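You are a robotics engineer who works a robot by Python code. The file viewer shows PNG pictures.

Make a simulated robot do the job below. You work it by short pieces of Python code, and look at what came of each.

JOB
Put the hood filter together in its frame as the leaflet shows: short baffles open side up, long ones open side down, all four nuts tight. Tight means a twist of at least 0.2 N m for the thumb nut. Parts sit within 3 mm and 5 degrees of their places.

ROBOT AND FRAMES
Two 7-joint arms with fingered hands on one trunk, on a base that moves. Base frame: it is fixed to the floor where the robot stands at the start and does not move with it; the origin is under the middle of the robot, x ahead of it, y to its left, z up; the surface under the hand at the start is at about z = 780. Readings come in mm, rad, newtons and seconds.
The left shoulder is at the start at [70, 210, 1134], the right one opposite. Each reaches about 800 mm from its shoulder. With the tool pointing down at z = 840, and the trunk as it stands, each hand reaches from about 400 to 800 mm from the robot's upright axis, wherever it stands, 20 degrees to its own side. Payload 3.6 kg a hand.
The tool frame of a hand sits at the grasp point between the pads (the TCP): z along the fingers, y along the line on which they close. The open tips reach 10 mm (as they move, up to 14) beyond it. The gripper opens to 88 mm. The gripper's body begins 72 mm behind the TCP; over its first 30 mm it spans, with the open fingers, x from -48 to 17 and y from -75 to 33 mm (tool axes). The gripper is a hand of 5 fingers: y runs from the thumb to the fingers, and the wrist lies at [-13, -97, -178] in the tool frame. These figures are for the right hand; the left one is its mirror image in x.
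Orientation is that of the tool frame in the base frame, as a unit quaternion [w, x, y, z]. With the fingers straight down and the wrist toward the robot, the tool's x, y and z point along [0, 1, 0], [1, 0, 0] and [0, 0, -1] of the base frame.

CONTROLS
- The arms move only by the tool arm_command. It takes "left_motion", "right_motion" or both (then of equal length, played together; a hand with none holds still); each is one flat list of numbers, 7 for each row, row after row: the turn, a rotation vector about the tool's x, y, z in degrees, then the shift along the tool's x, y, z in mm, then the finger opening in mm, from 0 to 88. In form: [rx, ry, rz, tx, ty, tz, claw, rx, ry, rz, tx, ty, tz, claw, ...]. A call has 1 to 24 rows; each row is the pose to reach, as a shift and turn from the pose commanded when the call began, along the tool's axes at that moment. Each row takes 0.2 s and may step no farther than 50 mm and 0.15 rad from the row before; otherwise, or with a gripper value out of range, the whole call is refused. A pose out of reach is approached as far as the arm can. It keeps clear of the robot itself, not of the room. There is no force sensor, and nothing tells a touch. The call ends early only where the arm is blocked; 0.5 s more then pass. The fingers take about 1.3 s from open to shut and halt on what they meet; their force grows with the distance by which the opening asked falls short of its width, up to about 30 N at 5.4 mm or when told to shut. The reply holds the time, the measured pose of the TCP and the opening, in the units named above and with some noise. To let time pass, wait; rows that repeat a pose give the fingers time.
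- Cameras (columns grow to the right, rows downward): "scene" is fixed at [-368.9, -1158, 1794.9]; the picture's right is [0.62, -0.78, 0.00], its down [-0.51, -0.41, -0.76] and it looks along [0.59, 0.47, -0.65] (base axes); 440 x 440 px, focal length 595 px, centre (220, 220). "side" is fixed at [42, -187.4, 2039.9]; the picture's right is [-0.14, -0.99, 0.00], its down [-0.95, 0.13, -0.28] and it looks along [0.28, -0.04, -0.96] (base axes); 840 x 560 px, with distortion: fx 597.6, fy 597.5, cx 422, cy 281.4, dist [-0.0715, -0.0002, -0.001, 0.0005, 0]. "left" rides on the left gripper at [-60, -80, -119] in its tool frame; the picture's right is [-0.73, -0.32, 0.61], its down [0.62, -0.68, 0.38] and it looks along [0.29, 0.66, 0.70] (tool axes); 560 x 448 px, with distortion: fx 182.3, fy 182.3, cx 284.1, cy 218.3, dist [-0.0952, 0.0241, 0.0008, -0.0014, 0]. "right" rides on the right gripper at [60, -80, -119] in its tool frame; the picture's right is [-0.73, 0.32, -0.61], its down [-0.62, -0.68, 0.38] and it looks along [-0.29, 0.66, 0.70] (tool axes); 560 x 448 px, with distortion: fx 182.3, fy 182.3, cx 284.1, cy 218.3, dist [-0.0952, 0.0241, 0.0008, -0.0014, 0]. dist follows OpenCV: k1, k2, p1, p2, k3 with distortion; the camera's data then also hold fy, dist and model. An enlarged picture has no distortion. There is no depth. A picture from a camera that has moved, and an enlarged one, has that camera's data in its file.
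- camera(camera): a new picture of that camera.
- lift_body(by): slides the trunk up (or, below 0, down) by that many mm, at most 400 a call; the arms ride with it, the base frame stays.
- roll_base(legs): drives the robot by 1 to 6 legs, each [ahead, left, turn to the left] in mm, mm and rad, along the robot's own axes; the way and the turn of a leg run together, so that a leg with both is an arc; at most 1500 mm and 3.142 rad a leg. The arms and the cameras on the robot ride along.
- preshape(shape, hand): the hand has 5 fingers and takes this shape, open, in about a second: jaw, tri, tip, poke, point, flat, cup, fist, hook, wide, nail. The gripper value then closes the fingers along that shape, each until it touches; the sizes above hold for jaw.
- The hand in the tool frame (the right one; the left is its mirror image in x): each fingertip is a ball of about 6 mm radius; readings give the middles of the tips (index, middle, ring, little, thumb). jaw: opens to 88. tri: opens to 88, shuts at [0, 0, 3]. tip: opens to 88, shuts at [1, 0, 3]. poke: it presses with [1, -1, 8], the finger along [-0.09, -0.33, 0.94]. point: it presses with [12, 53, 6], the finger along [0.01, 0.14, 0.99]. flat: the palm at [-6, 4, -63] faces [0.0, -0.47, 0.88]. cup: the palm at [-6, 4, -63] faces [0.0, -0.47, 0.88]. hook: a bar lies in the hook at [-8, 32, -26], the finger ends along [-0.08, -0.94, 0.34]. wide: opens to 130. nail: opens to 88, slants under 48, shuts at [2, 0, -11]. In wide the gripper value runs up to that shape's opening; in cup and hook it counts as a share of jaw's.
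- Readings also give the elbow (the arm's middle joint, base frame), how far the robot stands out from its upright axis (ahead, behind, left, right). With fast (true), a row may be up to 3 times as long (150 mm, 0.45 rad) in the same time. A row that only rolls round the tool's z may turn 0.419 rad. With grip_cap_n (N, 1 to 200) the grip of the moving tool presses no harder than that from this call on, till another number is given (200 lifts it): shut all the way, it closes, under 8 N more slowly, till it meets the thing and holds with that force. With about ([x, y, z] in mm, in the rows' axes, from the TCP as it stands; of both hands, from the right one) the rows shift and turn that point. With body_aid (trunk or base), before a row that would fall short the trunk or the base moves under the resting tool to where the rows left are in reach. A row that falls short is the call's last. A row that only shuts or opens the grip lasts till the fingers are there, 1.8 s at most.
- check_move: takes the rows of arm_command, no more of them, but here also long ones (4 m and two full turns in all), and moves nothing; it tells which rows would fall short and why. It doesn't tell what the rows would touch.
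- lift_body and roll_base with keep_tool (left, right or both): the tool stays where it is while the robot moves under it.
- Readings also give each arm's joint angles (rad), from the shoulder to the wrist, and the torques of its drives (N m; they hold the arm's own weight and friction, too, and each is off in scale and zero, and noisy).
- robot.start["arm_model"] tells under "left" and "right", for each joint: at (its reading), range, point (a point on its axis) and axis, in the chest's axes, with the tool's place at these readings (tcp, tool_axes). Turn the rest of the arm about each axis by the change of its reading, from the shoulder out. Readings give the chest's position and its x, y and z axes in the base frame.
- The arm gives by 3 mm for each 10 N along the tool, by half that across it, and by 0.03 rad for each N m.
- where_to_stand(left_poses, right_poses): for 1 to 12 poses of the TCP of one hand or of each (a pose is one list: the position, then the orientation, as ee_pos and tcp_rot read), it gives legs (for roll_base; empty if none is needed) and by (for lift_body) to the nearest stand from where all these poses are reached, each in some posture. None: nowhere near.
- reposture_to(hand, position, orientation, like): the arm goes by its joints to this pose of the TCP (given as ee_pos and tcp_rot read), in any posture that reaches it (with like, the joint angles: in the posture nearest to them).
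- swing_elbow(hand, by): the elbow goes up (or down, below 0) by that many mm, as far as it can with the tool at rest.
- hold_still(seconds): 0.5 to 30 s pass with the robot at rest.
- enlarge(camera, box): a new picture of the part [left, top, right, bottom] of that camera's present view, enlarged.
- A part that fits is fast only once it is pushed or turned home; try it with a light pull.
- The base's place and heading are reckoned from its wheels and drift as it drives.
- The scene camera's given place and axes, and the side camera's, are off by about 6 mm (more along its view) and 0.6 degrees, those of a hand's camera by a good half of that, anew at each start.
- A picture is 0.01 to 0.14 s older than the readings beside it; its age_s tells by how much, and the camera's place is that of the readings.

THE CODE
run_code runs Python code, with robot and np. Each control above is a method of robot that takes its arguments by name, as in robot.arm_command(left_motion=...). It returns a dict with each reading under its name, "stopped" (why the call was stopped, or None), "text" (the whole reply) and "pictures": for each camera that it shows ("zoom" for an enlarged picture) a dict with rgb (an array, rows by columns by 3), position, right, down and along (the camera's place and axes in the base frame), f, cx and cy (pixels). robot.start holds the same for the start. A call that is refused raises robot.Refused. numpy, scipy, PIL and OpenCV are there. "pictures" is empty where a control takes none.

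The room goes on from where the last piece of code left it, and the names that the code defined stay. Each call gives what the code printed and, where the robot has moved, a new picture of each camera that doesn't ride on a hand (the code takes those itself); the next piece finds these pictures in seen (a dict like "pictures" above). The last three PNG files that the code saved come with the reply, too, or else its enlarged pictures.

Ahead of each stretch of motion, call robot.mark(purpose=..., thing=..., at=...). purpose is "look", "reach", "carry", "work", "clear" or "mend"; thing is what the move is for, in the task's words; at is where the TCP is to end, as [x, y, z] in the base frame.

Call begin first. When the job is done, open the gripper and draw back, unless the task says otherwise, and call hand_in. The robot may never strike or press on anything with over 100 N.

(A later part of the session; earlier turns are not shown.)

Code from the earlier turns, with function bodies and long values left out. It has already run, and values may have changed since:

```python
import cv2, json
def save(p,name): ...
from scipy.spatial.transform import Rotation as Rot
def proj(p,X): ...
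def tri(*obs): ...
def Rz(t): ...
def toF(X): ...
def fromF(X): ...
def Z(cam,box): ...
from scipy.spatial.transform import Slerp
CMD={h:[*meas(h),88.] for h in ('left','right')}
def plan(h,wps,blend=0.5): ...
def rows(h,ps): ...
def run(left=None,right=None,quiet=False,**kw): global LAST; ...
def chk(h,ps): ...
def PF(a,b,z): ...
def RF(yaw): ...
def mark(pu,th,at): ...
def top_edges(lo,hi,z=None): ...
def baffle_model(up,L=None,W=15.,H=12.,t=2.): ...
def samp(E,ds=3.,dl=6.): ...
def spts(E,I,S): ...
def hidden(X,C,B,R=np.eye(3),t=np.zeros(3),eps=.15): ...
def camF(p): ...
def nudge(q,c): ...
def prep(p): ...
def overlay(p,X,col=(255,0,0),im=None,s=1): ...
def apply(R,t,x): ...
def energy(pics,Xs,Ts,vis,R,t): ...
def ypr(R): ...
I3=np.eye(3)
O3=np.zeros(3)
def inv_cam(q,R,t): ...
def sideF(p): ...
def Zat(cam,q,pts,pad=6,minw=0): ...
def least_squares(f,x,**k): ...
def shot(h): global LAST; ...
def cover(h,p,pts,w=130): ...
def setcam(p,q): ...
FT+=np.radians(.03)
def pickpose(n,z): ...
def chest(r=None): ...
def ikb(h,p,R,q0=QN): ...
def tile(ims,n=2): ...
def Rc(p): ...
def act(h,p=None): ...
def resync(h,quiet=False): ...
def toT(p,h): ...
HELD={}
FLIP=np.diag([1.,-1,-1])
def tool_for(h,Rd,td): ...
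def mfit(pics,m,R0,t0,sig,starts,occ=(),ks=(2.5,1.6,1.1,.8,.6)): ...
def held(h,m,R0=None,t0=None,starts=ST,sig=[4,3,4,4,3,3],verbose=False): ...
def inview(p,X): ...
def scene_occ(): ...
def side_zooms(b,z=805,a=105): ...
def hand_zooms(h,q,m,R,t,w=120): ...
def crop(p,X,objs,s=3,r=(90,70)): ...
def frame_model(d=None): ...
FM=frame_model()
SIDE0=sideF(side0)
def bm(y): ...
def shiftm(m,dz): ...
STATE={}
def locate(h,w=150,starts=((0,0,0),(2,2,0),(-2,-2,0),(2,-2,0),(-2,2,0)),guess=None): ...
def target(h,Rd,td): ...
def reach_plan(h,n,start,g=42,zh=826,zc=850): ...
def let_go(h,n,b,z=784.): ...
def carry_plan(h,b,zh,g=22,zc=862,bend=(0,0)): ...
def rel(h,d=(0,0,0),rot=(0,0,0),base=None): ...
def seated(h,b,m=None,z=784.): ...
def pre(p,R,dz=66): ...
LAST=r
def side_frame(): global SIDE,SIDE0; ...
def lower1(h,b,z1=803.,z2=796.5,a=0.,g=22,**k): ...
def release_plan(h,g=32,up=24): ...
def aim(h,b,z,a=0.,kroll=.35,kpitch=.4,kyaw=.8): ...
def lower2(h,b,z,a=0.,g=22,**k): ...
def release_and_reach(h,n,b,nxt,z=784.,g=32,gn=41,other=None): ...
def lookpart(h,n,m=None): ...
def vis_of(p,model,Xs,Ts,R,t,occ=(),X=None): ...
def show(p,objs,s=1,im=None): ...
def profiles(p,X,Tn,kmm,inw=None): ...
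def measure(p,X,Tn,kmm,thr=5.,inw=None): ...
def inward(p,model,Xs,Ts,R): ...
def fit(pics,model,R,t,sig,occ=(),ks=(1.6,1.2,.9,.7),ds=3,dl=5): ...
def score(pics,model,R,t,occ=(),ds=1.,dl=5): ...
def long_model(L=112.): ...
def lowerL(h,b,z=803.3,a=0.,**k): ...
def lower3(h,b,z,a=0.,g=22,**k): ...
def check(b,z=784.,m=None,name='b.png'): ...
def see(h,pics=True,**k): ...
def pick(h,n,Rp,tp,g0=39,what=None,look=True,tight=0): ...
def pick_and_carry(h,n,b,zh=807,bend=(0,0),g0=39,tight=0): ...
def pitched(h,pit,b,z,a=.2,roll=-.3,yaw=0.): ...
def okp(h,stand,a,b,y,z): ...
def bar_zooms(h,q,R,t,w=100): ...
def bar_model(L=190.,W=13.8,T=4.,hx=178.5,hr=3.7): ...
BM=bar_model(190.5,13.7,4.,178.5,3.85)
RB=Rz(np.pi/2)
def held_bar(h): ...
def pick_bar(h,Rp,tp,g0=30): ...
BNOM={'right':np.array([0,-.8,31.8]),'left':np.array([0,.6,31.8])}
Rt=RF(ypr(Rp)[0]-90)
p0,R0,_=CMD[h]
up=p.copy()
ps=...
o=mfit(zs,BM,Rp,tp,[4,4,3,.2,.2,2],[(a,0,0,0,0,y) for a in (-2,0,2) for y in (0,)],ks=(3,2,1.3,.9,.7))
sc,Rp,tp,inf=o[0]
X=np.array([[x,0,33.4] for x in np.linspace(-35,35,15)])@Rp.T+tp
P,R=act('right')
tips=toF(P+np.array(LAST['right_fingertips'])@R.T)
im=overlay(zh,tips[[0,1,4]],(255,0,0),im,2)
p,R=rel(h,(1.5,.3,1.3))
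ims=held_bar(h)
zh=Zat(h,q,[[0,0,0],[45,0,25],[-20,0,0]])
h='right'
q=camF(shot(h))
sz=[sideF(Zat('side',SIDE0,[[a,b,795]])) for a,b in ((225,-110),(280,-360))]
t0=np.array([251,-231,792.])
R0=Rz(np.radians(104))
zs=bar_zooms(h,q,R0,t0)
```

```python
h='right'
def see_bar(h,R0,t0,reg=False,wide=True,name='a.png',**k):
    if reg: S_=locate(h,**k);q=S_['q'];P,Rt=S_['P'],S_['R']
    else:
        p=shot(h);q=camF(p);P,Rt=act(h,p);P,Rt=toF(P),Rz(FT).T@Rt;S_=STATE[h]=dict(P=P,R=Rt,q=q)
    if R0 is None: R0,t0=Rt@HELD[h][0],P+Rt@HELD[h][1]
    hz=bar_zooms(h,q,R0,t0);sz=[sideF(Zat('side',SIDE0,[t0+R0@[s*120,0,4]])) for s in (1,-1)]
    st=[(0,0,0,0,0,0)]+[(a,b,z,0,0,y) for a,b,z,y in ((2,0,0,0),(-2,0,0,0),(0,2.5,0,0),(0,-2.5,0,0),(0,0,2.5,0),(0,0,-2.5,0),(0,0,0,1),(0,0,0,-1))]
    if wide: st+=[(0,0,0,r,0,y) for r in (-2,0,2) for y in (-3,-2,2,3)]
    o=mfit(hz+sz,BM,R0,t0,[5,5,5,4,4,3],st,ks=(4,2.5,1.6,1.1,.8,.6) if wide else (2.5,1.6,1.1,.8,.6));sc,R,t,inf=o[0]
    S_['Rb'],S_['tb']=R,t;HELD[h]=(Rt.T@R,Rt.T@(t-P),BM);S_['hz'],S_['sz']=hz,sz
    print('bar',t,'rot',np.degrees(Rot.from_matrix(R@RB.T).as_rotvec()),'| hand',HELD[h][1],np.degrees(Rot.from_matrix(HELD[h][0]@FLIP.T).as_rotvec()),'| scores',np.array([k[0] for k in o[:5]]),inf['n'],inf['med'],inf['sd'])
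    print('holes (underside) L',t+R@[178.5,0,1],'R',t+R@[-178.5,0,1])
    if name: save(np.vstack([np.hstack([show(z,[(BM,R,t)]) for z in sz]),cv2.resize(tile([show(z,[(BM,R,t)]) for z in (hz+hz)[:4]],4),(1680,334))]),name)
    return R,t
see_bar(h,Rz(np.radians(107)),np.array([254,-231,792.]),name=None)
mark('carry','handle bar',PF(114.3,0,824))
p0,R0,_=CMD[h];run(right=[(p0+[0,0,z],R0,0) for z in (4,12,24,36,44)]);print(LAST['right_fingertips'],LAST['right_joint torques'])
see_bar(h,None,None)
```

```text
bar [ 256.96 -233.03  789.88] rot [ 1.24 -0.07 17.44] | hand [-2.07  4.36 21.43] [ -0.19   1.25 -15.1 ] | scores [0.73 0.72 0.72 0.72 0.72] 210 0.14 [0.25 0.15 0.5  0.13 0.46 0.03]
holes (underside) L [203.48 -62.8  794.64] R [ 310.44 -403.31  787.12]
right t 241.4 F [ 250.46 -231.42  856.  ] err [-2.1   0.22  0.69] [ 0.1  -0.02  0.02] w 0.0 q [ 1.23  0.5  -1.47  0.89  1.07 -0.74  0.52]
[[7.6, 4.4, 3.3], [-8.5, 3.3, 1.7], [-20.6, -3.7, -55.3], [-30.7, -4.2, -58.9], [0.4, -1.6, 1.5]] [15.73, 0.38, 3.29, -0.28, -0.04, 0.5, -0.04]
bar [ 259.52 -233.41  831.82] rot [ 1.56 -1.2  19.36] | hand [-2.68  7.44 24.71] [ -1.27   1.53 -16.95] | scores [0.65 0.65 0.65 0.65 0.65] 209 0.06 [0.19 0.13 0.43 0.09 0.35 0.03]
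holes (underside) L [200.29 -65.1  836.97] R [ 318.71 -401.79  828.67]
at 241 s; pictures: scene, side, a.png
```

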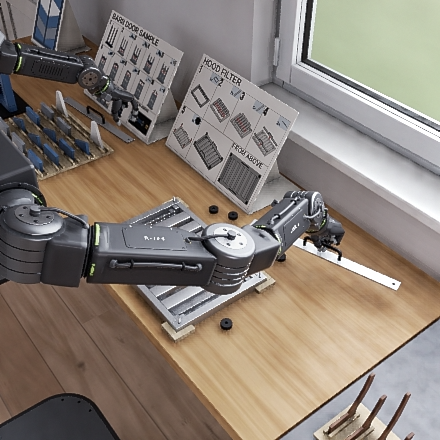

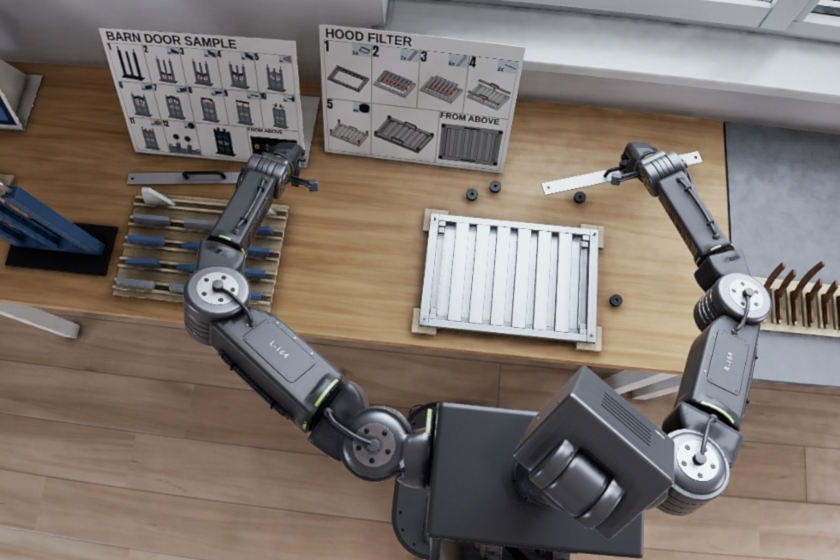

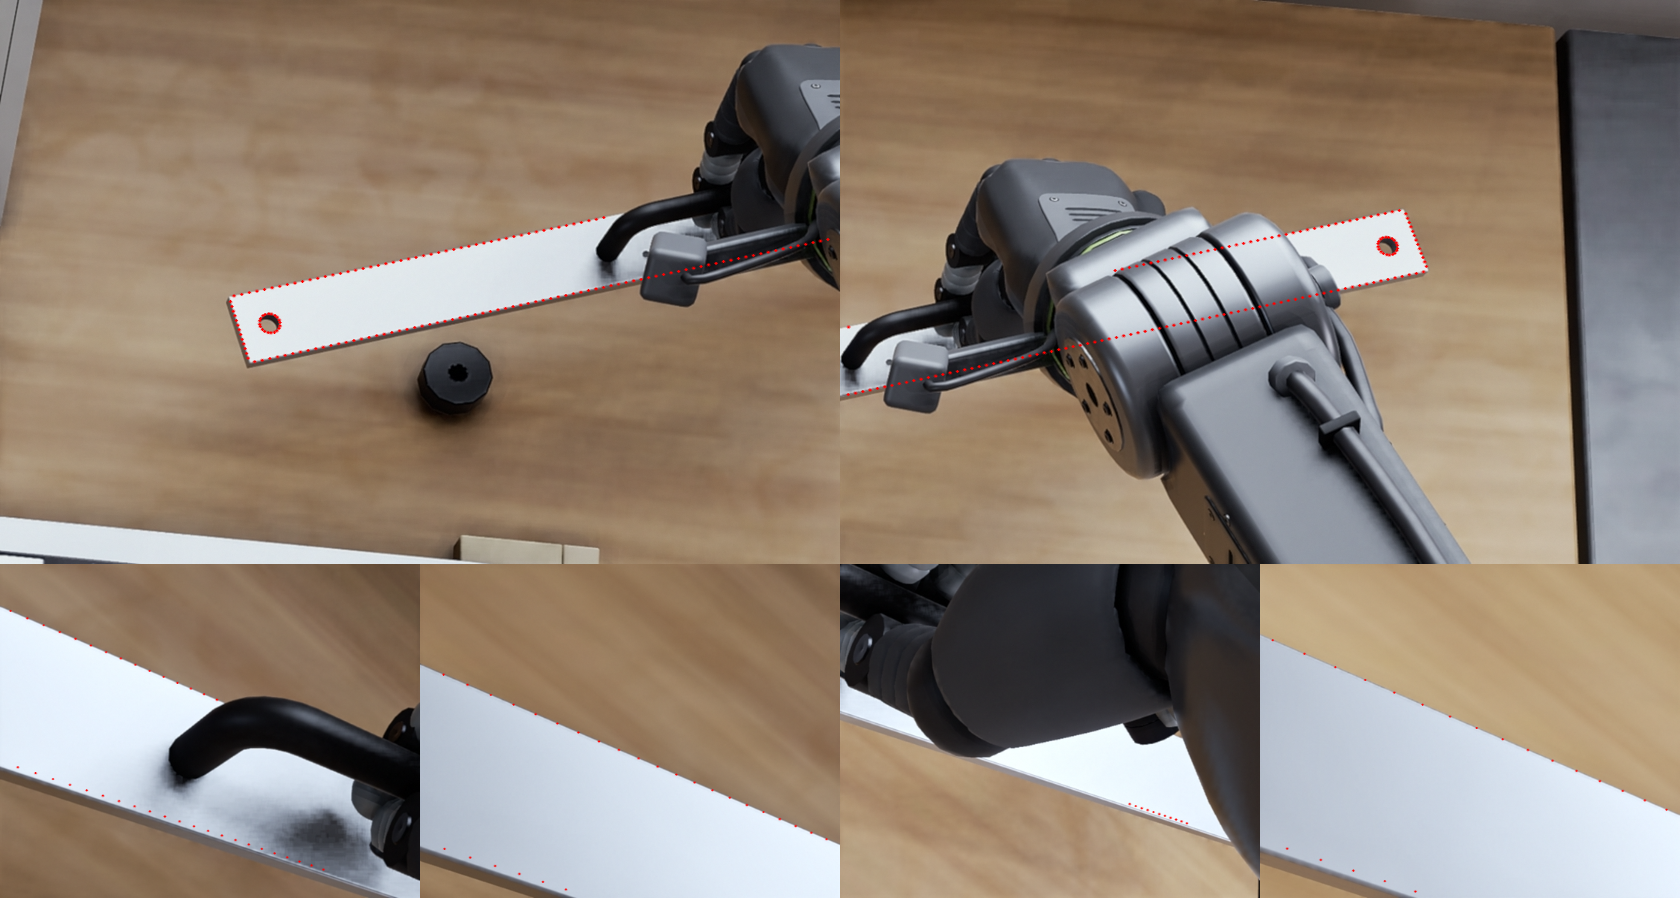

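```python
h='right';resync(h);p0,R0,_=CMD[h];S_=STATE[h]
def bar_R(Rb,yaw=0.,pitch=0.,kp=1.,ky=1.):
    """desired rotation that keeps the hanging roll; pitch>0 lifts the left end"""
    ax=Rb[:,0];y0=np.arctan2(ax[1],ax[0])-np.pi/2;p0_=np.arcsin(ax[2])
    y1=y0+ky*(np.radians(yaw)-y0);p1=p0_+kp*(np.radians(pitch)-p0_)
    return Rz(y1)@Rot.from_rotvec([p1-p0_,0,0]).as_matrix()@Rz(-y0)@Rb
p,R=target(h,bar_R(S_['Rb']),[114.3+1,0,830]);print(toF(p))
sl=Slerp([0,1],Rot.from_matrix([R0,R]));mid=(p0+p)/2;mid[2]=872
ps=plan(h,[(p0*.93+p*.07+[0,0,8],sl(.05).as_matrix(),0,12),(mid,sl(.5).as_matrix(),0,32),(p0*.07+p*.93+[0,0,10],sl(.95).as_matrix(),0,32),(p,R,0,9)],blend=.9)
r=chk(h,ps);assert 'every row' in r['text']
mark('carry','handle bar',p-[0,0,27]);run(right=ps);resync(h);print(LAST['right_fingertips'])
see_bar(h,None,None,reg=True)
```

```text
right actual F [ 252.   -231.04  856.54] off [-0.56  0.09  1.23] [ 0.03 -0.04  0.07]
[108.99   5.3  854.6 ]
right 12 every row is in reach
right fingertips at the last pose, as now bent (base frame): [[502.0, -444.0, 851.0], [493.0, -456.0, 853.0], [482.0, -463.0, 910.0], [476.0, -471.0, 914.0], [494.0, -447.0, 853.0]]
right t 244.8 F [109.16   4.28 853.8 ] err [-0.08 -1.04 -0.8 ] [-0.34  0.17  0.1 ] w 0.0 q [ 1.35  0.18 -1.82  1.43  0.72 -1.36  1.77]
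right actual F [109.23   4.63 853.77] off [ 0.24 -0.68 -0.83] [-0.33  0.16  0.01]
[[7.0, 4.4, 3.8], [-8.7, 2.1, 1.8], [-20.6, -3.7, -55.3], [-30.7, -4.2, -58.9], [-1.5, -0.3, 0.6]]
frame: scores [0.66 0.66 0.65 0.65 0.62] shift [-0.56  0.92 -1.27] rot [-0.42  0.16 -0.1 ] 79 0.14
bar [110.07   1.86 842.1 ] rot [ 1.56 -0.65  2.44] | hand [-1.1   0.82 13.3 ] [ -0.3    2.88 -19.29] | scores [0.65 0.65 0.65 0.65 0.65] 192 0.09 [0.16 0.1  0.46 0.13 0.43 0.07]
holes (underside) L [102.43 180.11 847.93] R [ 117.68 -176.44  838.28]
at 245 s; pictures: scene, side, a.png
```

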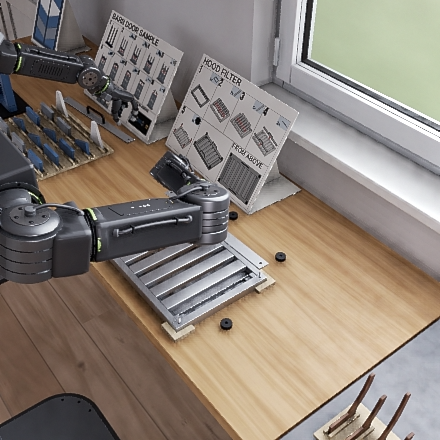

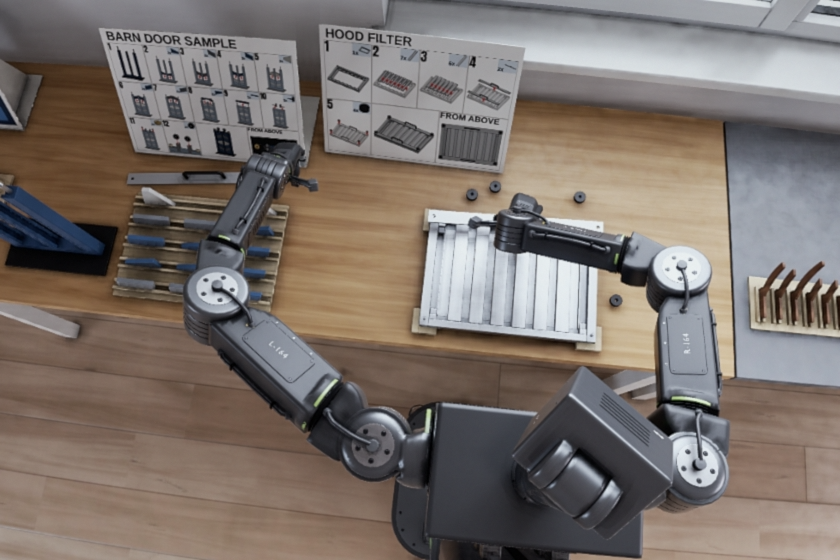

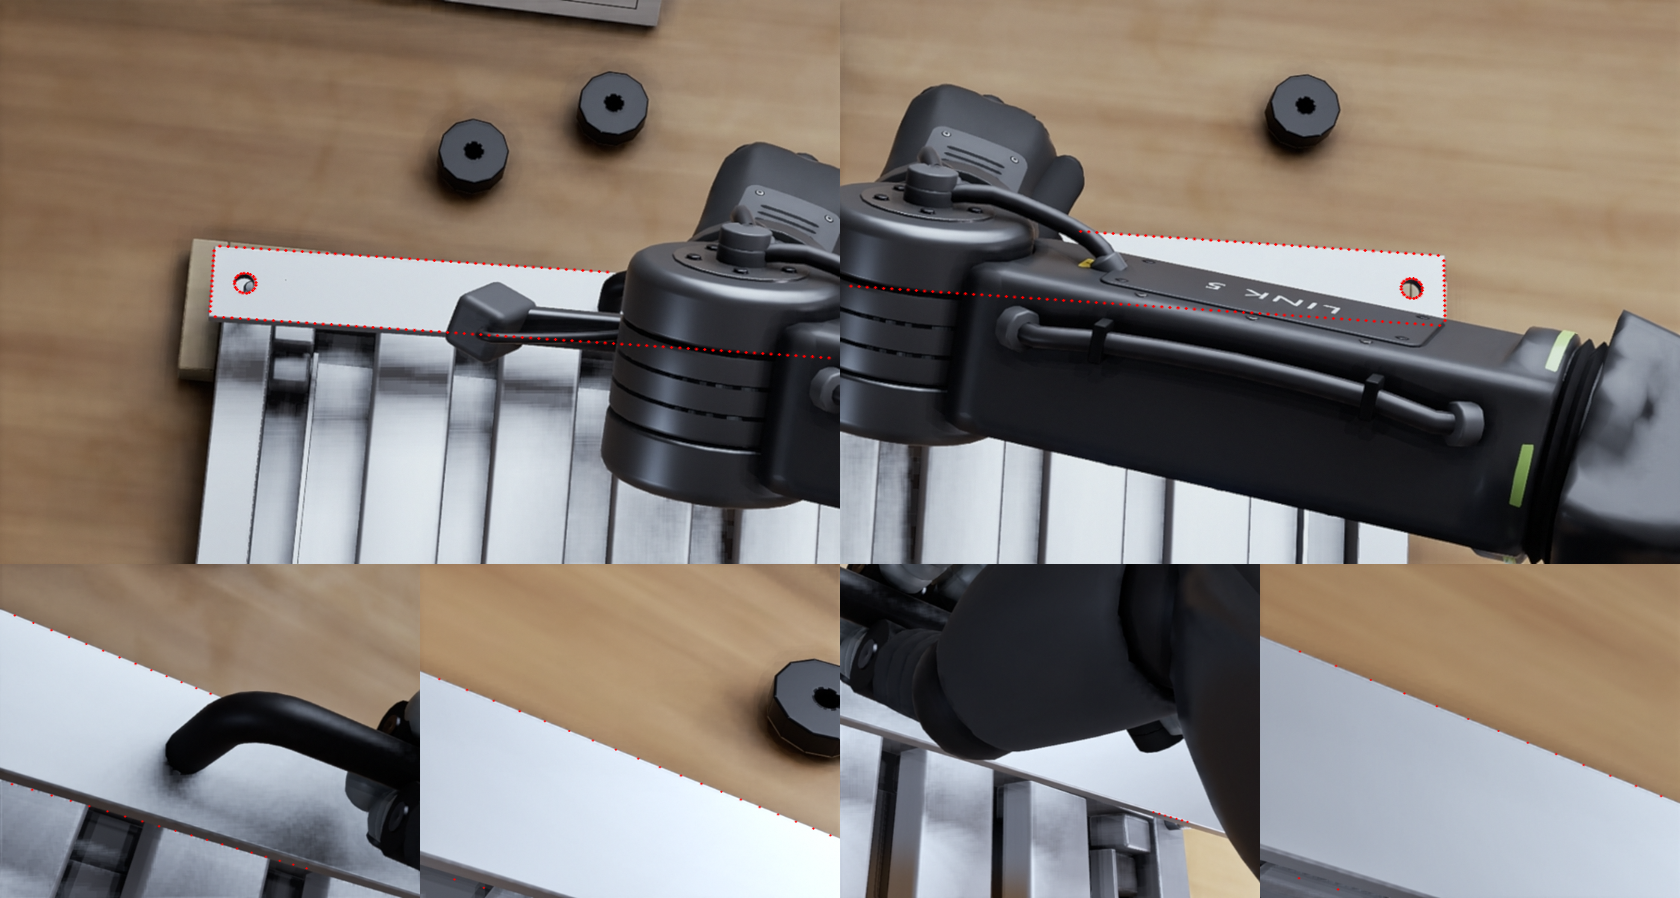

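```python
zc=[camF(Z('scene',b)) for b in ([215,232,288,305],[150,272,223,345],[100,232,173,305])]
Rr,tr,inf=fit(zc,FM,I3,O3,[5,5,1,.05,.05,.4],occ=scene_occ()+[(BM[0],STATE['right']['Rb'],np.array([114,0,832.]))],ks=(6,4,2.5,1.6,1.2,.9));print(Rr@[0,0,795]+tr-[0,0,795],ypr(Rr),inf)
_q=inv_cam(zc[0],Rr,tr);SCN={k:_q[k] for k in ('position','right','down','along')};print(SCN)
def sceneF(p): q=dict(p);q.update(SCN);return q
SCN0=sceneF(robot.camera(camera='scene')['pictures']['scene']);SCN0['cam']='scene'
zc=[sceneF(z) for z in zc]
STUD={'FL':np.array([114.3,178.5,818.5]),'FR':np.array([114.3,-178.5,818.5]),'NL':np.array([-114.3,178.5,818.5]),'NR':np.array([-114.3,-178.5,818.5])}
ims=[overlay(z,np.array(list(STUD.values())),(0,255,0),show(z,[(FM,I3,O3)],s=2),2) for z in zc[:2]]
save(tile(ims),'a.png')
q=STATE['right']['q'];save(cv2.resize(q['rgb'],(1120,896)),'b.png')
```

```text
[ 0.94  7.12 -1.1 ] [-0.08  0.02  0.01] {'n': 285, 'med': 0.11, 'sd': array([0.2 , 0.27, 0.36, 0.02, 0.02, 0.03]), 'x': array([ 0.94,  7.12, -1.1 ,  0.01,  0.02, -0.08])}
{'position': array([-560.14, -897.77, 1797.34]), 'right': array([ 0.79, -0.61,  0.  ]), 'down': array([-0.39, -0.51, -0.77]), 'along': array([ 0.47,  0.61, -0.64])}
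at 245 s; pictures: a.png, b.png
```

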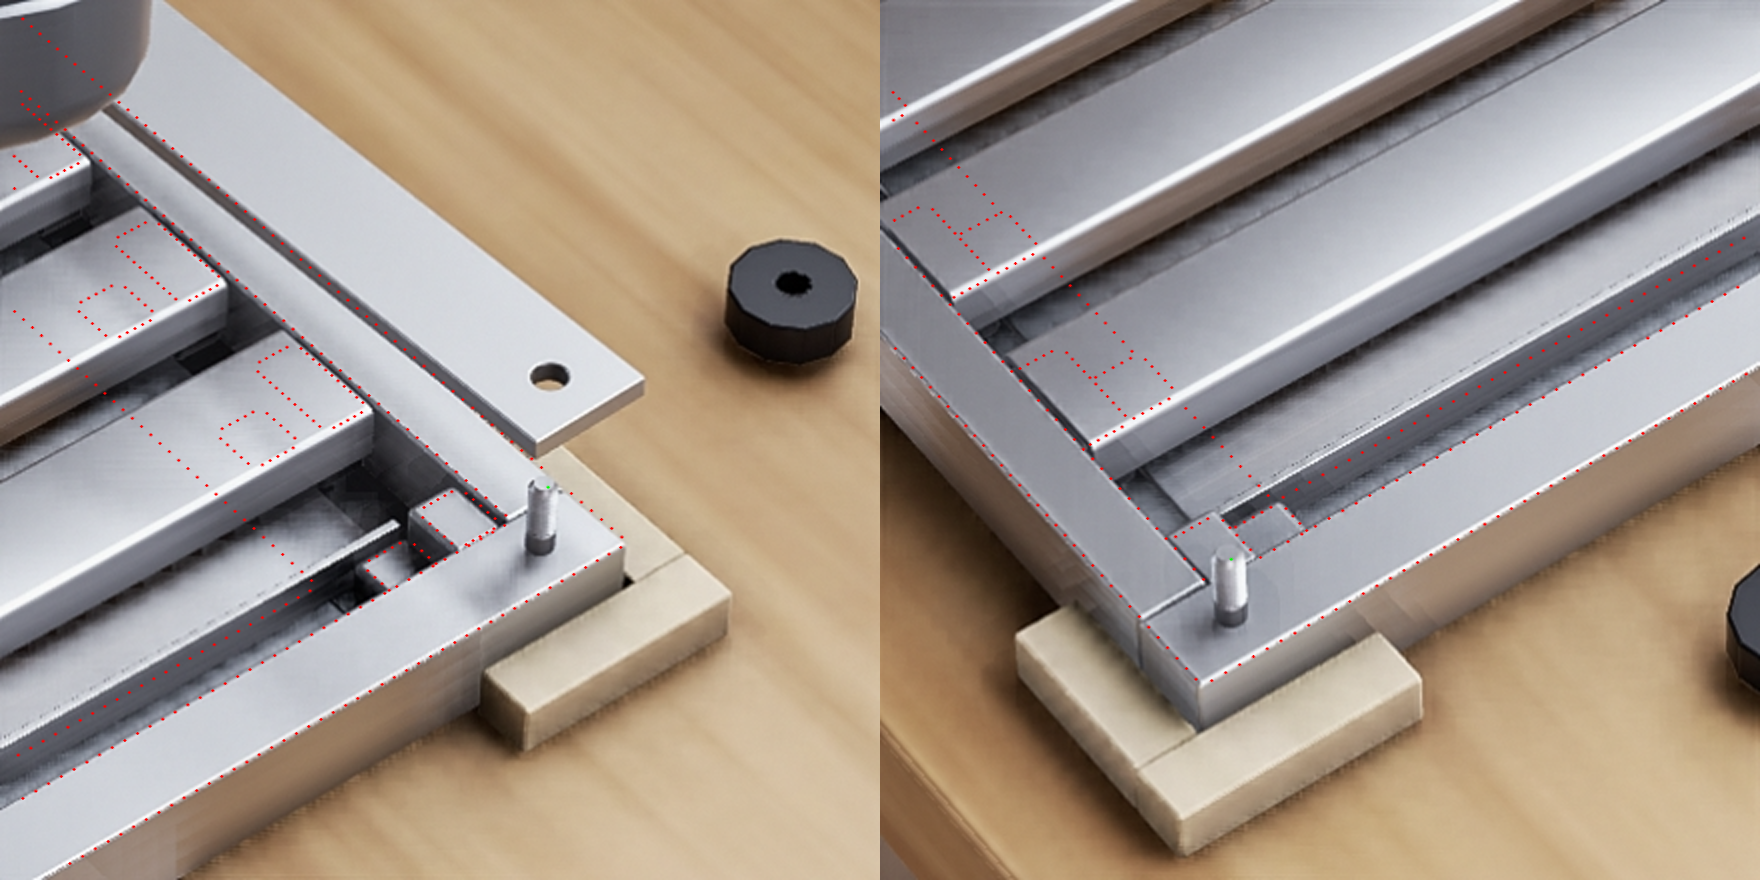

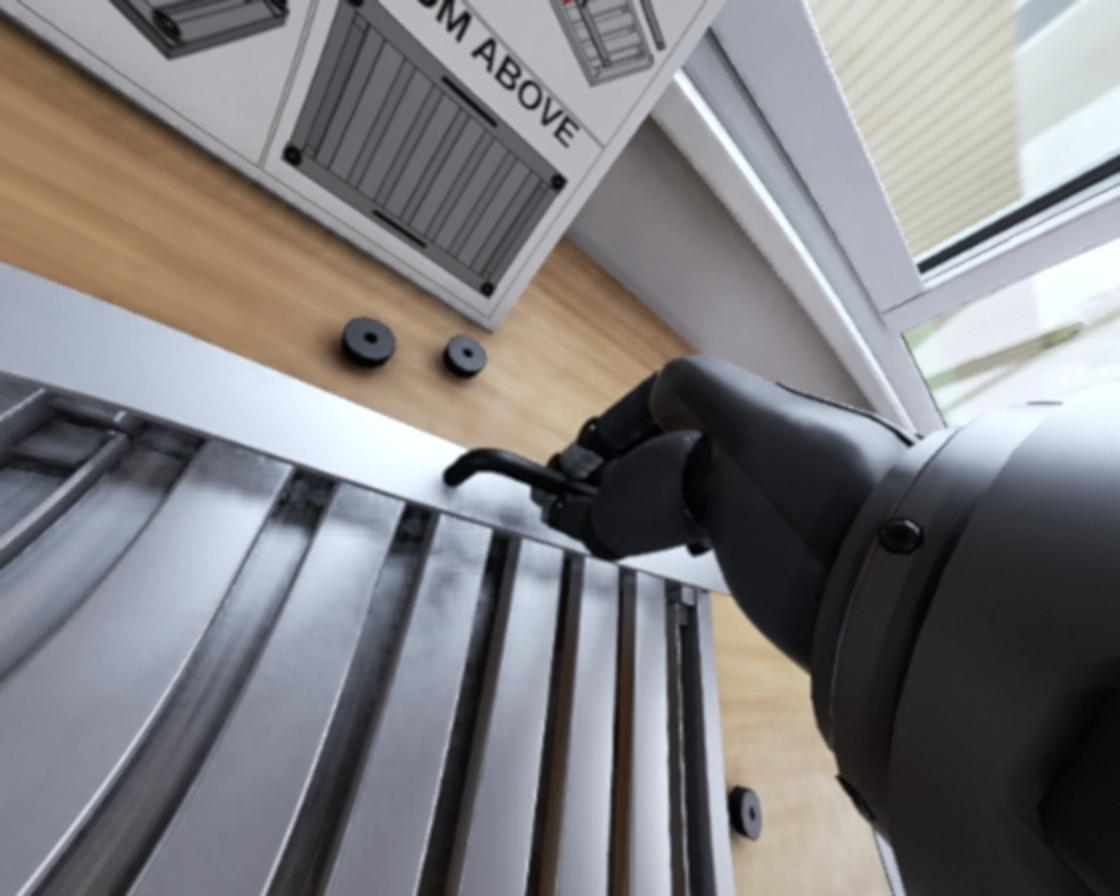

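```python
obs=[(zc[0],STUD['FR'],(542.5/2-.25,485/2-.25)),(zc[1],STUD['NR'],(350/2-.25,554.5/2-.25))]
def _adj(x):
    R=Rot.from_rotvec(x).as_matrix();return dict(position=SCN['position'],right=R@SCN['right'],down=R@SCN['down'],along=R@SCN['along'])
s=least_squares(lambda x:np.concatenate([proj(dict(z,**_adj(x)),X)[0]-uv for z,X,uv in obs]+[x*10]),np.zeros(3));print(s.fun,np.degrees(s.x));SCN=_adj(s.x);SCN0=sceneF(SCN0);zc=[sceneF(z) for z in zc]
S_=STATE['right'];print(tri((zc[0],550/2-.25,376/2-.25),(S_['sz'][1],1411-840,288)))
pics=S_['hz']+S_['sz']+zc[:1]
st=[(0,0,0,0,0,0)]
o=[]
for zz in (828,831,834,837):
  for pit in (-1,0,1,2):
    R0=Rz(np.radians(2.4))@Rot.from_rotvec([np.radians(pit),0,0]).as_matrix()@RB;c=SIDE0['position'];t0=c+(np.array([110.07,1.86,842.1])-c)*(zz-c[2])/(842.1-c[2])
    o+=mfit(pics,BM,R0,t0,[5,5,5,4,4,3],st,ks=(2.5,1.6,1.1,.8,.6))
o.sort(key=lambda k:-k[0])
for sc,R,t,inf in o[:8]: print('%.3f'%sc,t,np.degrees(Rot.from_matrix(R@RB.T).as_rotvec()),inf['n'],inf['med'],t+R@[178.5,0,4],t+R@[-178.5,0,4])
sc,R,t,inf=o[0]
X=np.array([[x,0,33.4] for x in np.linspace(-35,35,15)]+[[45,0,z] for z in np.linspace(4,26,8)])@R.T+t
save(tile([overlay(z,X,(0,255,0),show(z,[(BM,R,t)]),1) for z in S_['hz']],3),'a.png');save(show(zc[0],[(BM,R,t)],s=2),'b.png')
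```

```text
[ 1.1  -0.62 -1.09  0.59 -0.01 -0.   -0.  ] [-0.03 -0.   -0.02]
(array([ 116.49, -175.71,  843.88]), [0.03, 0.03])
0.616 [113.77   2.42 833.18] [-2.1  -1.29  0.96] 245 0.09 [110.77 180.92 830.62] [ 116.6  -175.79  843.73]
0.616 [113.76   2.42 833.2 ] [-2.09 -1.35  0.96] 244 0.08 [110.75 180.92 830.64] [ 116.58 -175.79  843.75]
0.615 [113.95   2.41 832.78] [-2.22 -1.33  0.91] 246 0.08 [111.1  180.9  829.84] [ 116.61 -175.78  843.72]
0.615 [113.88   2.42 832.92] [-2.17 -1.32  0.93] 246 0.09 [110.98 180.91 830.12] [ 116.6  -175.78  843.72]
0.614 [113.57   2.42 833.63] [-1.96 -1.27  1.01] 243 0.08 [110.39 180.92 831.49] [ 116.57 -175.81  843.77]
0.613 [113.46   2.45 833.88] [-1.88 -1.26  1.04] 245 0.08 [110.2  180.95 831.98] [ 116.54 -175.8   843.78]
0.576 [110.24   1.9  841.72] [ 1.4  -0.91  2.36] 240 0.12 [102.79 180.09 850.01] [ 117.57 -176.5   841.42]
0.576 [110.24   1.9  841.72] [ 1.42 -0.92  2.37] 236 0.11 [102.77 180.09 850.07] [ 117.59 -176.5   841.37]
at 245 s; pictures: a.png, b.png
```

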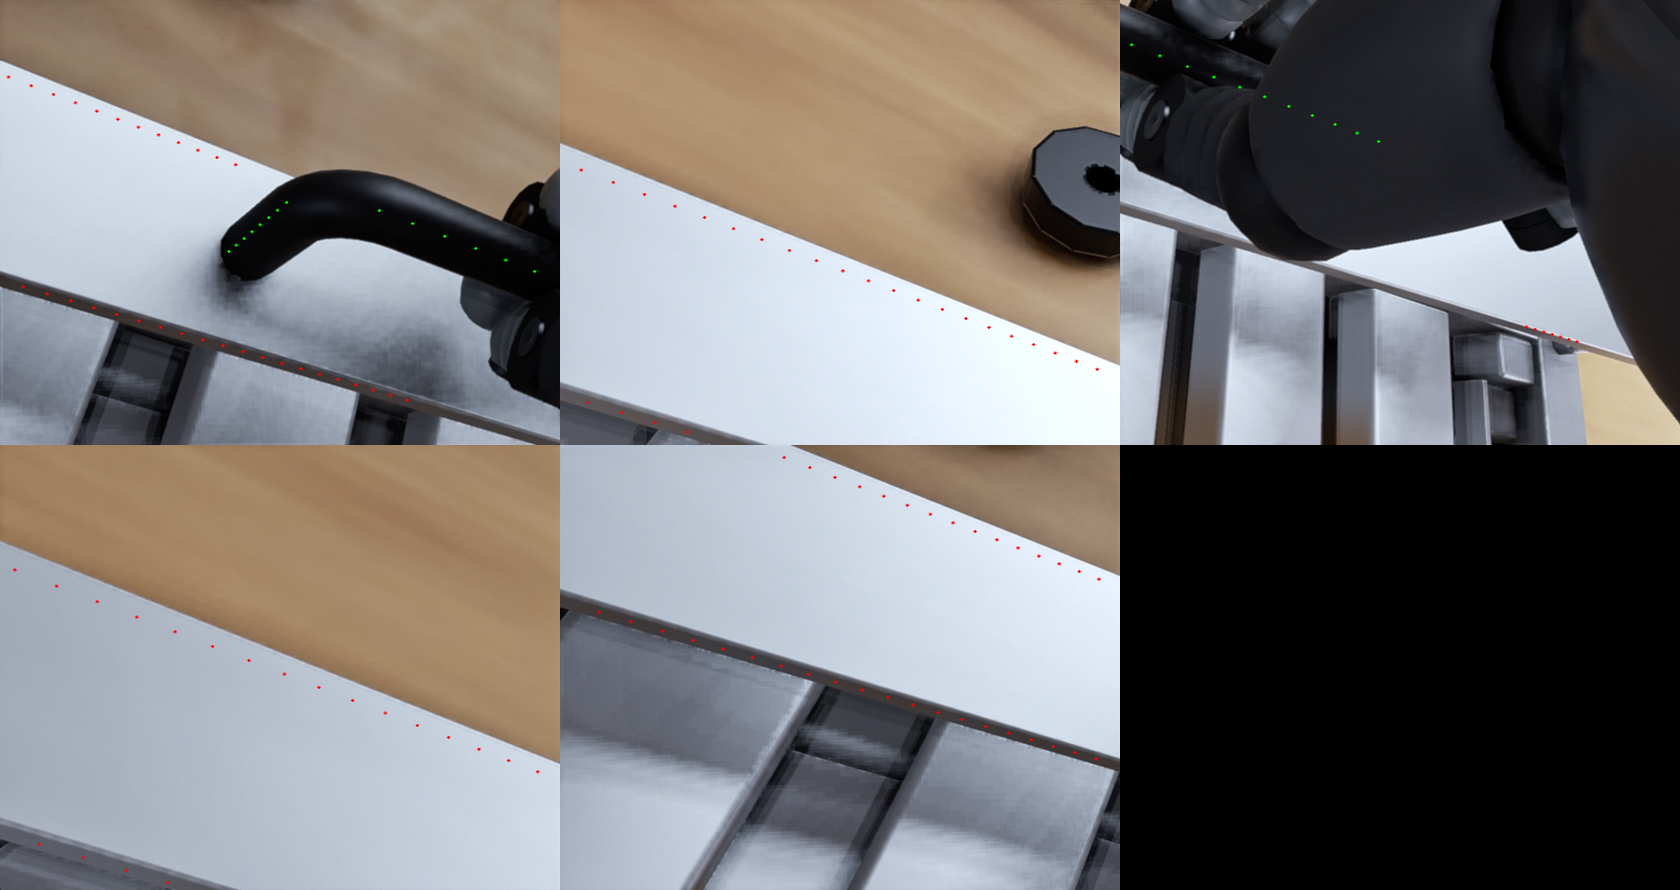

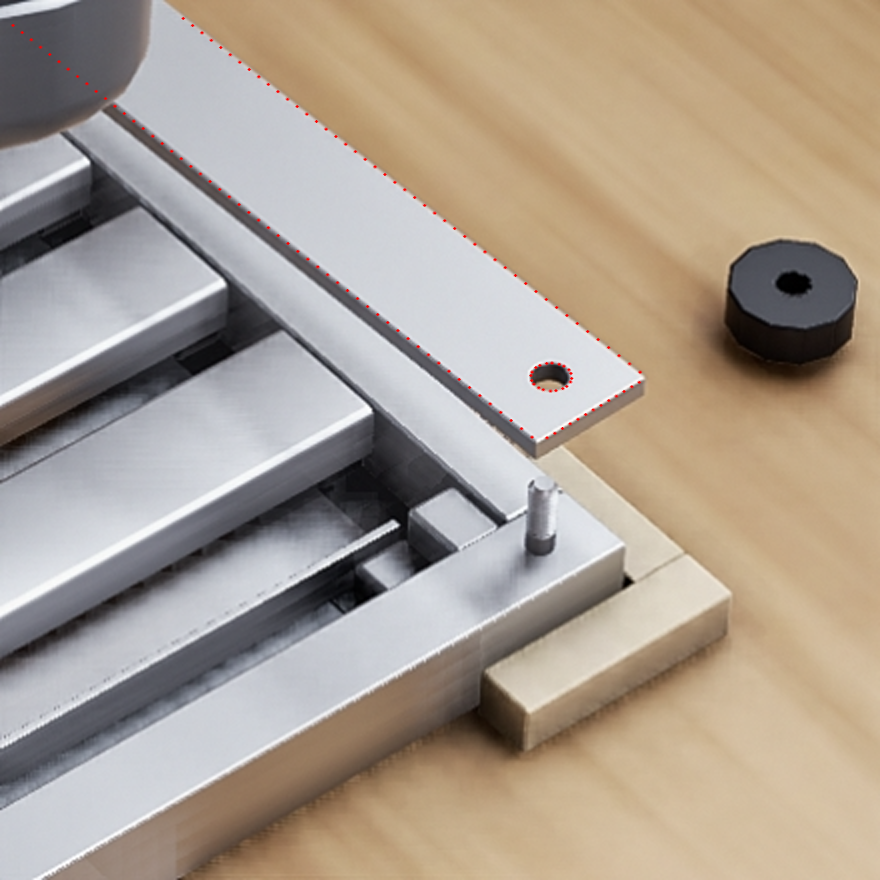

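```python
def see_bar2(h,R0=None,t0=None,name='a.png',ends=(1,-1),sig=[5,5,5,1,2,3],extra=(),wide=False):
    p=shot(h);P,Rt=act(h,p);P,Rt=toF(P),Rz(FT).T@Rt
    if R0 is None: R0,t0=Rt@HELD[h][0],P+Rt@HELD[h][1]
    sz=[sideF(Zat('side',SIDE0,[t0+R0@[s*120,0,4]])) for s in (1,-1)]
    cz=[sceneF(Zat('scene',SCN0,[t0+R0@[s*140,0,-5]])) for s in (1,-1)]
    st=[(0,0,0,0,0,0)]+[(a,b,z,r,0,y) for a,b,z,r,y in ((2,0,0,0,0),(-2,0,0,0,0),(0,2.5,0,0,0),(0,-2.5,0,0,0),(0,0,2.5,0,0),(0,0,-2.5,0,0),(0,0,0,0,.7),(0,0,0,0,-.7),(0,0,0,.8,0),(0,0,0,-.8,0))]
    if wide: st+=[(0,0,z,r,0,y) for r in (-2,0,2) for y in (-2,0,2) for z in (-4,4)]
    o=mfit(sz+cz+list(extra),BM,R0,t0,[5,5,5,3,1.5,3],st,ks=(3.5,2.2,1.5,1.1,.8,.6));sc,R,t,inf=o[0]
    STATE[h]=dict(P=P,R=Rt,Rb=R,tb=t,sz=sz,cz=cz,q=camF(p));HELD[h]=(Rt.T@R,Rt.T@(t-P),BM)
    print('bar',t,'rot',np.degrees(Rot.from_matrix(R@RB.T).as_rotvec()),'| hand',HELD[h][1],np.degrees(Rot.from_matrix(HELD[h][0]@FLIP.T).as_rotvec()),'| scores',np.array([k[0] for k in o[:5]]),inf['n'],inf['med'],inf['sd'])
    print('holes (underside) L',t+R@[178.5,0,0],'R',t+R@[-178.5,0,0])
    if name:
        ims=[]
        for z,s in zip(sz+cz,(1,-1,1,-1)):
            X=t+R@[s*178.5,0,0];k=8 if z['cam']=='side' else 7;u,v=proj(z,X)[0];im=show(z,[(BM,R,t)],s=k);im=overlay(z,np.array(list(STUD.values())),(0,255,0),im,k)
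            im=cv2.copyMakeBorder(im,400,400,400,400,0);u=int(np.clip(u*k,0,im.shape[1]-800))+400;v=int(np.clip(v*k,0,im.shape[0]-800))+400;ims.append(im[v-240:v+240,u-300:u+300])
        save(tile(ims),name)
    return R,t
S_=STATE['right'];see_bar2('right',R,t,name=None)
def bar_move(h,a,end,z,pitch=None,kp=1,ky=1,db=0,da=0):
    S_=STATE[h];Rd=bar_R(S_['Rb'],0,pitch if pitch is not None else 0,kp if pitch is not None else 0,ky)
    return target(h,Rd,np.array([a+da,end*178.5+db,z])-Rd@[end*178.5,0,0])
p,R=bar_move('right',114.3,1,821.);p0,R0,_=CMD['right'];print(toF(p)-toF(p0))
sl=Slerp([0,1],Rot.from_matrix([R0,R]))
run(right=[(p0+(p-p0)*s,sl(s).as_matrix(),0) for s in (.3,.75,1)]);see_bar2('right')
```

```text
bar [112.81   2.34 835.35] rot [-1.48 -1.38  1.2 ] | hand [-0.61  4.   18.47] [ -1.56   0.41 -18.13] | scores [0.66 0.66 0.66 0.66 0.66] 282 0.08 [0.08 0.04 0.07 0.02 0.21 0.02]
holes (underside) L [109.13 180.74 830.7 ] R [ 116.49 -176.06  840.  ]
[ 1.54 -2.21 -9.7 ]
right t 246.0 F [109.4   2.9 843.4] err [-1.22  0.79 -0.67] [ 0.4  -0.21 -0.07] w 0.0 q [ 1.37  0.16 -1.88  1.4   0.75 -1.32  1.82]
bar [116.4    0.64 823.33] rot [-0.82 -0.66 -1.95] | hand [ 0.33  5.08 20.66] [ -0.66   0.65 -16.32] | scores [0.39 0.29 0.28 0.26 0.25] 165 0.14 [0.12 0.06 0.11 0.03 0.41 0.03]
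holes (underside) L [122.48 179.01 820.8 ] R [ 110.32 -177.74  825.85]
at 246 s; pictures: scene, side, a.png
```

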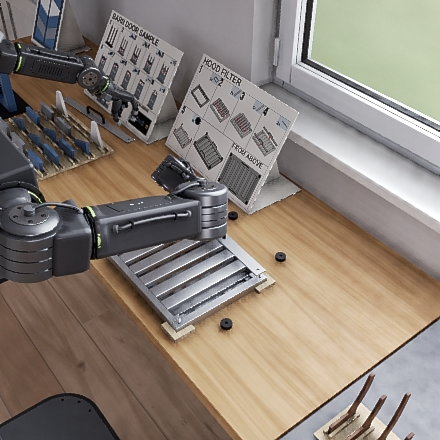

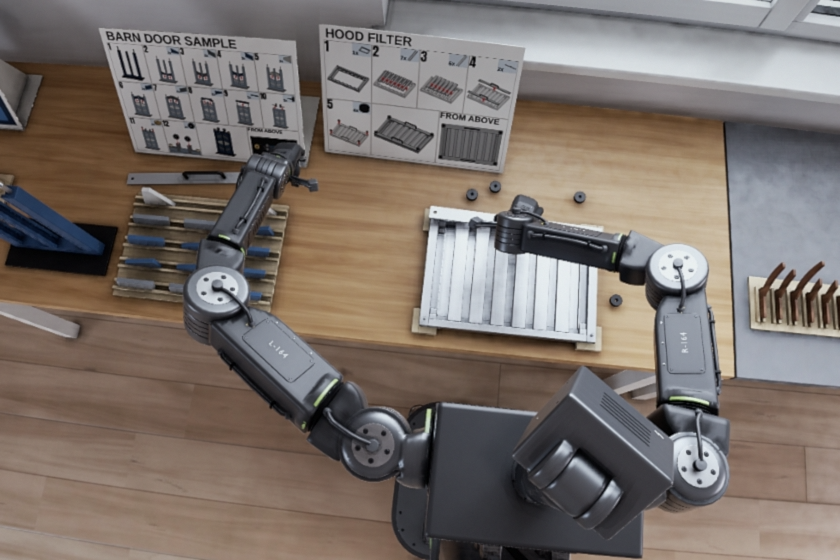

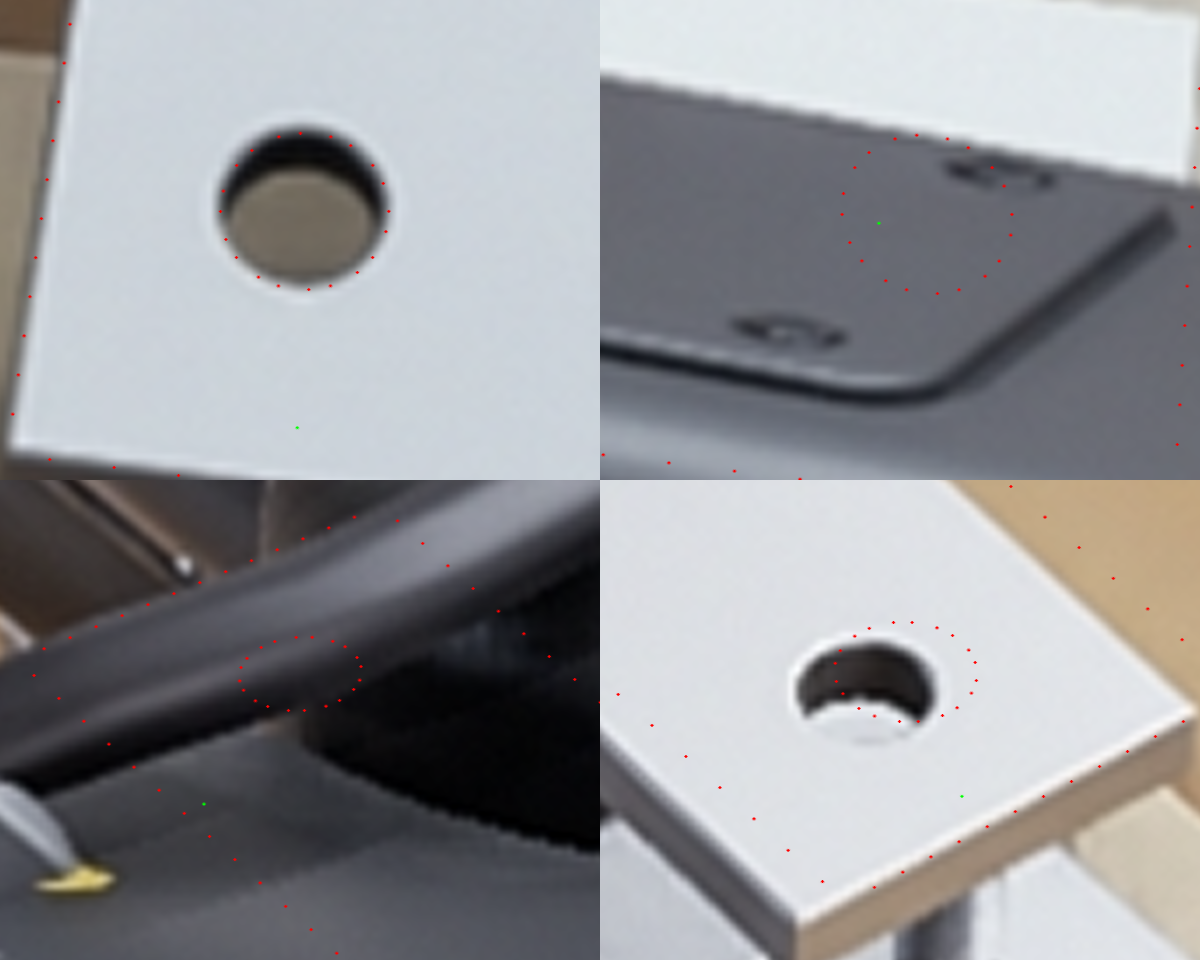

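```python
for i in range(3):
    see_bar2('right',wide=(i==0),name='a.png' if i==2 else None);r=robot.camera(camera='right');print(r['t'],r['right_fingertips'])
```

```text
bar [116.03   0.77 821.82] rot [-1.2  -1.22 -2.51] | hand [ 0.37  4.68 22.17] [ -1.26   0.36 -15.75] | scores [0.56 0.56 0.56 0.56 0.56] 234 0.1 [0.1  0.06 0.1  0.03 0.26 0.02]
holes (underside) L [123.9  179.05 818.17] R [ 108.16 -177.52  825.47]
Traceback (most recent call last):
  File "code126", line 2, in <module>
    see_bar2('right',wide=(i==0),name='a.png' if i==2 else None);r=robot.camera(camera='right');print(r['t'],r['right_fingertips'])
                                                                                                      ~^^^^^
KeyError: 't'
at 246 s; pictures: 1475_zoom.png, 1476_zoom.png, 1477_zoom.png
```

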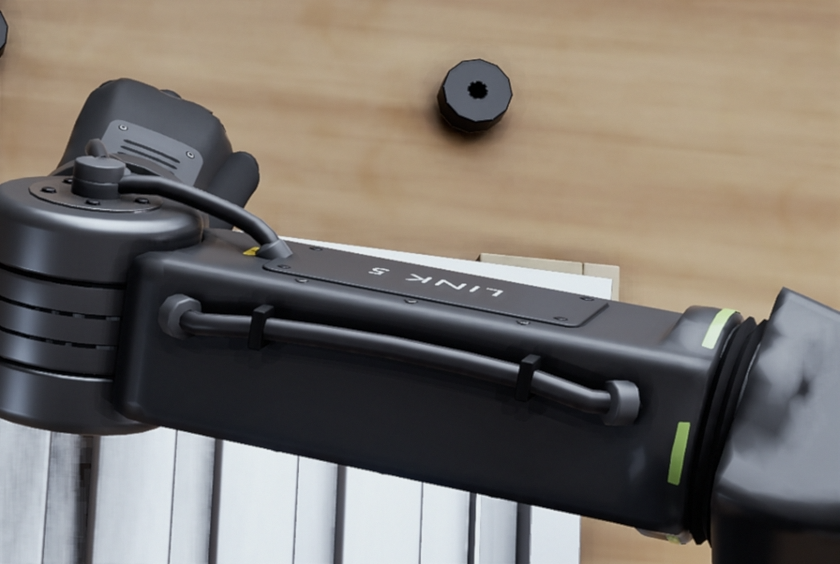

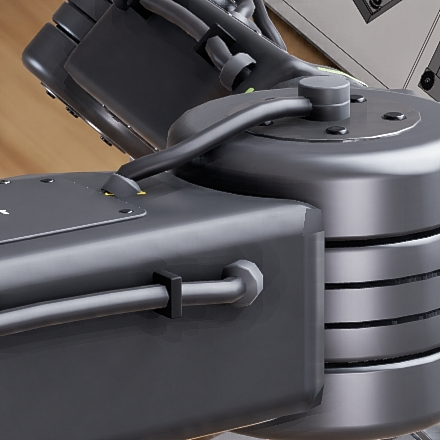

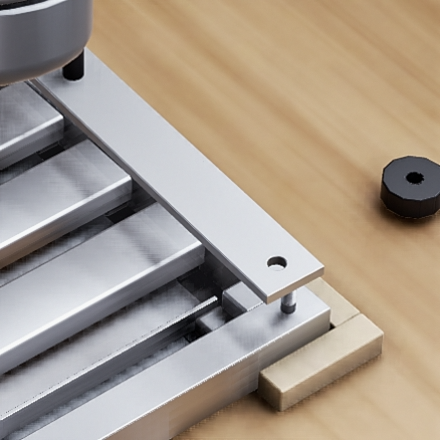

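```python
h='right';S_=STATE[h]
Rd=bar_R(S_['Rb'],0.6,-1.7);p,R=target(h,Rd,[114.3,0.2,821.6]);p0,R0,_=CMD[h];print(toF(p)-toF(p0))
sl=Slerp([0,1],Rot.from_matrix([R0,R]))
run(right=[(p0+(p-p0)*s,sl(s).as_matrix(),0) for s in (.1,.28,.48,.66,.82,.94,1)]);print(LAST['right_fingertips']);see_bar2('right',wide=True)
```

```text
[-1.82 -0.62 -0.22]
right t 248.1 F [107.63   2.98 844.1 ] err [-1.01  1.45  0.25] [ 0.16 -0.35 -0.01] w 0.0 q [ 1.38  0.17 -1.89  1.42  0.73 -1.3   1.79]
[[7.9, 4.0, 3.7], [-8.9, 2.4, 0.3], [-20.6, -3.7, -55.3], [-30.7, -4.2, -58.9], [1.5, -0.6, 0.3]]
bar [115.49   1.67 819.69] rot [-1.71 -1.76  4.62] | hand [ 0.12  6.57 23.74] [ -1.83   0.52 -19.62] | scores [0.55 0.54 0.46 0.46 0.35] 244 0.11 [0.1  0.04 0.15 0.05 0.3  0.02]
holes (underside) L [101.2  179.51 814.15] R [ 129.79 -176.17  825.24]
at 248 s; pictures: scene, side, a.png
```

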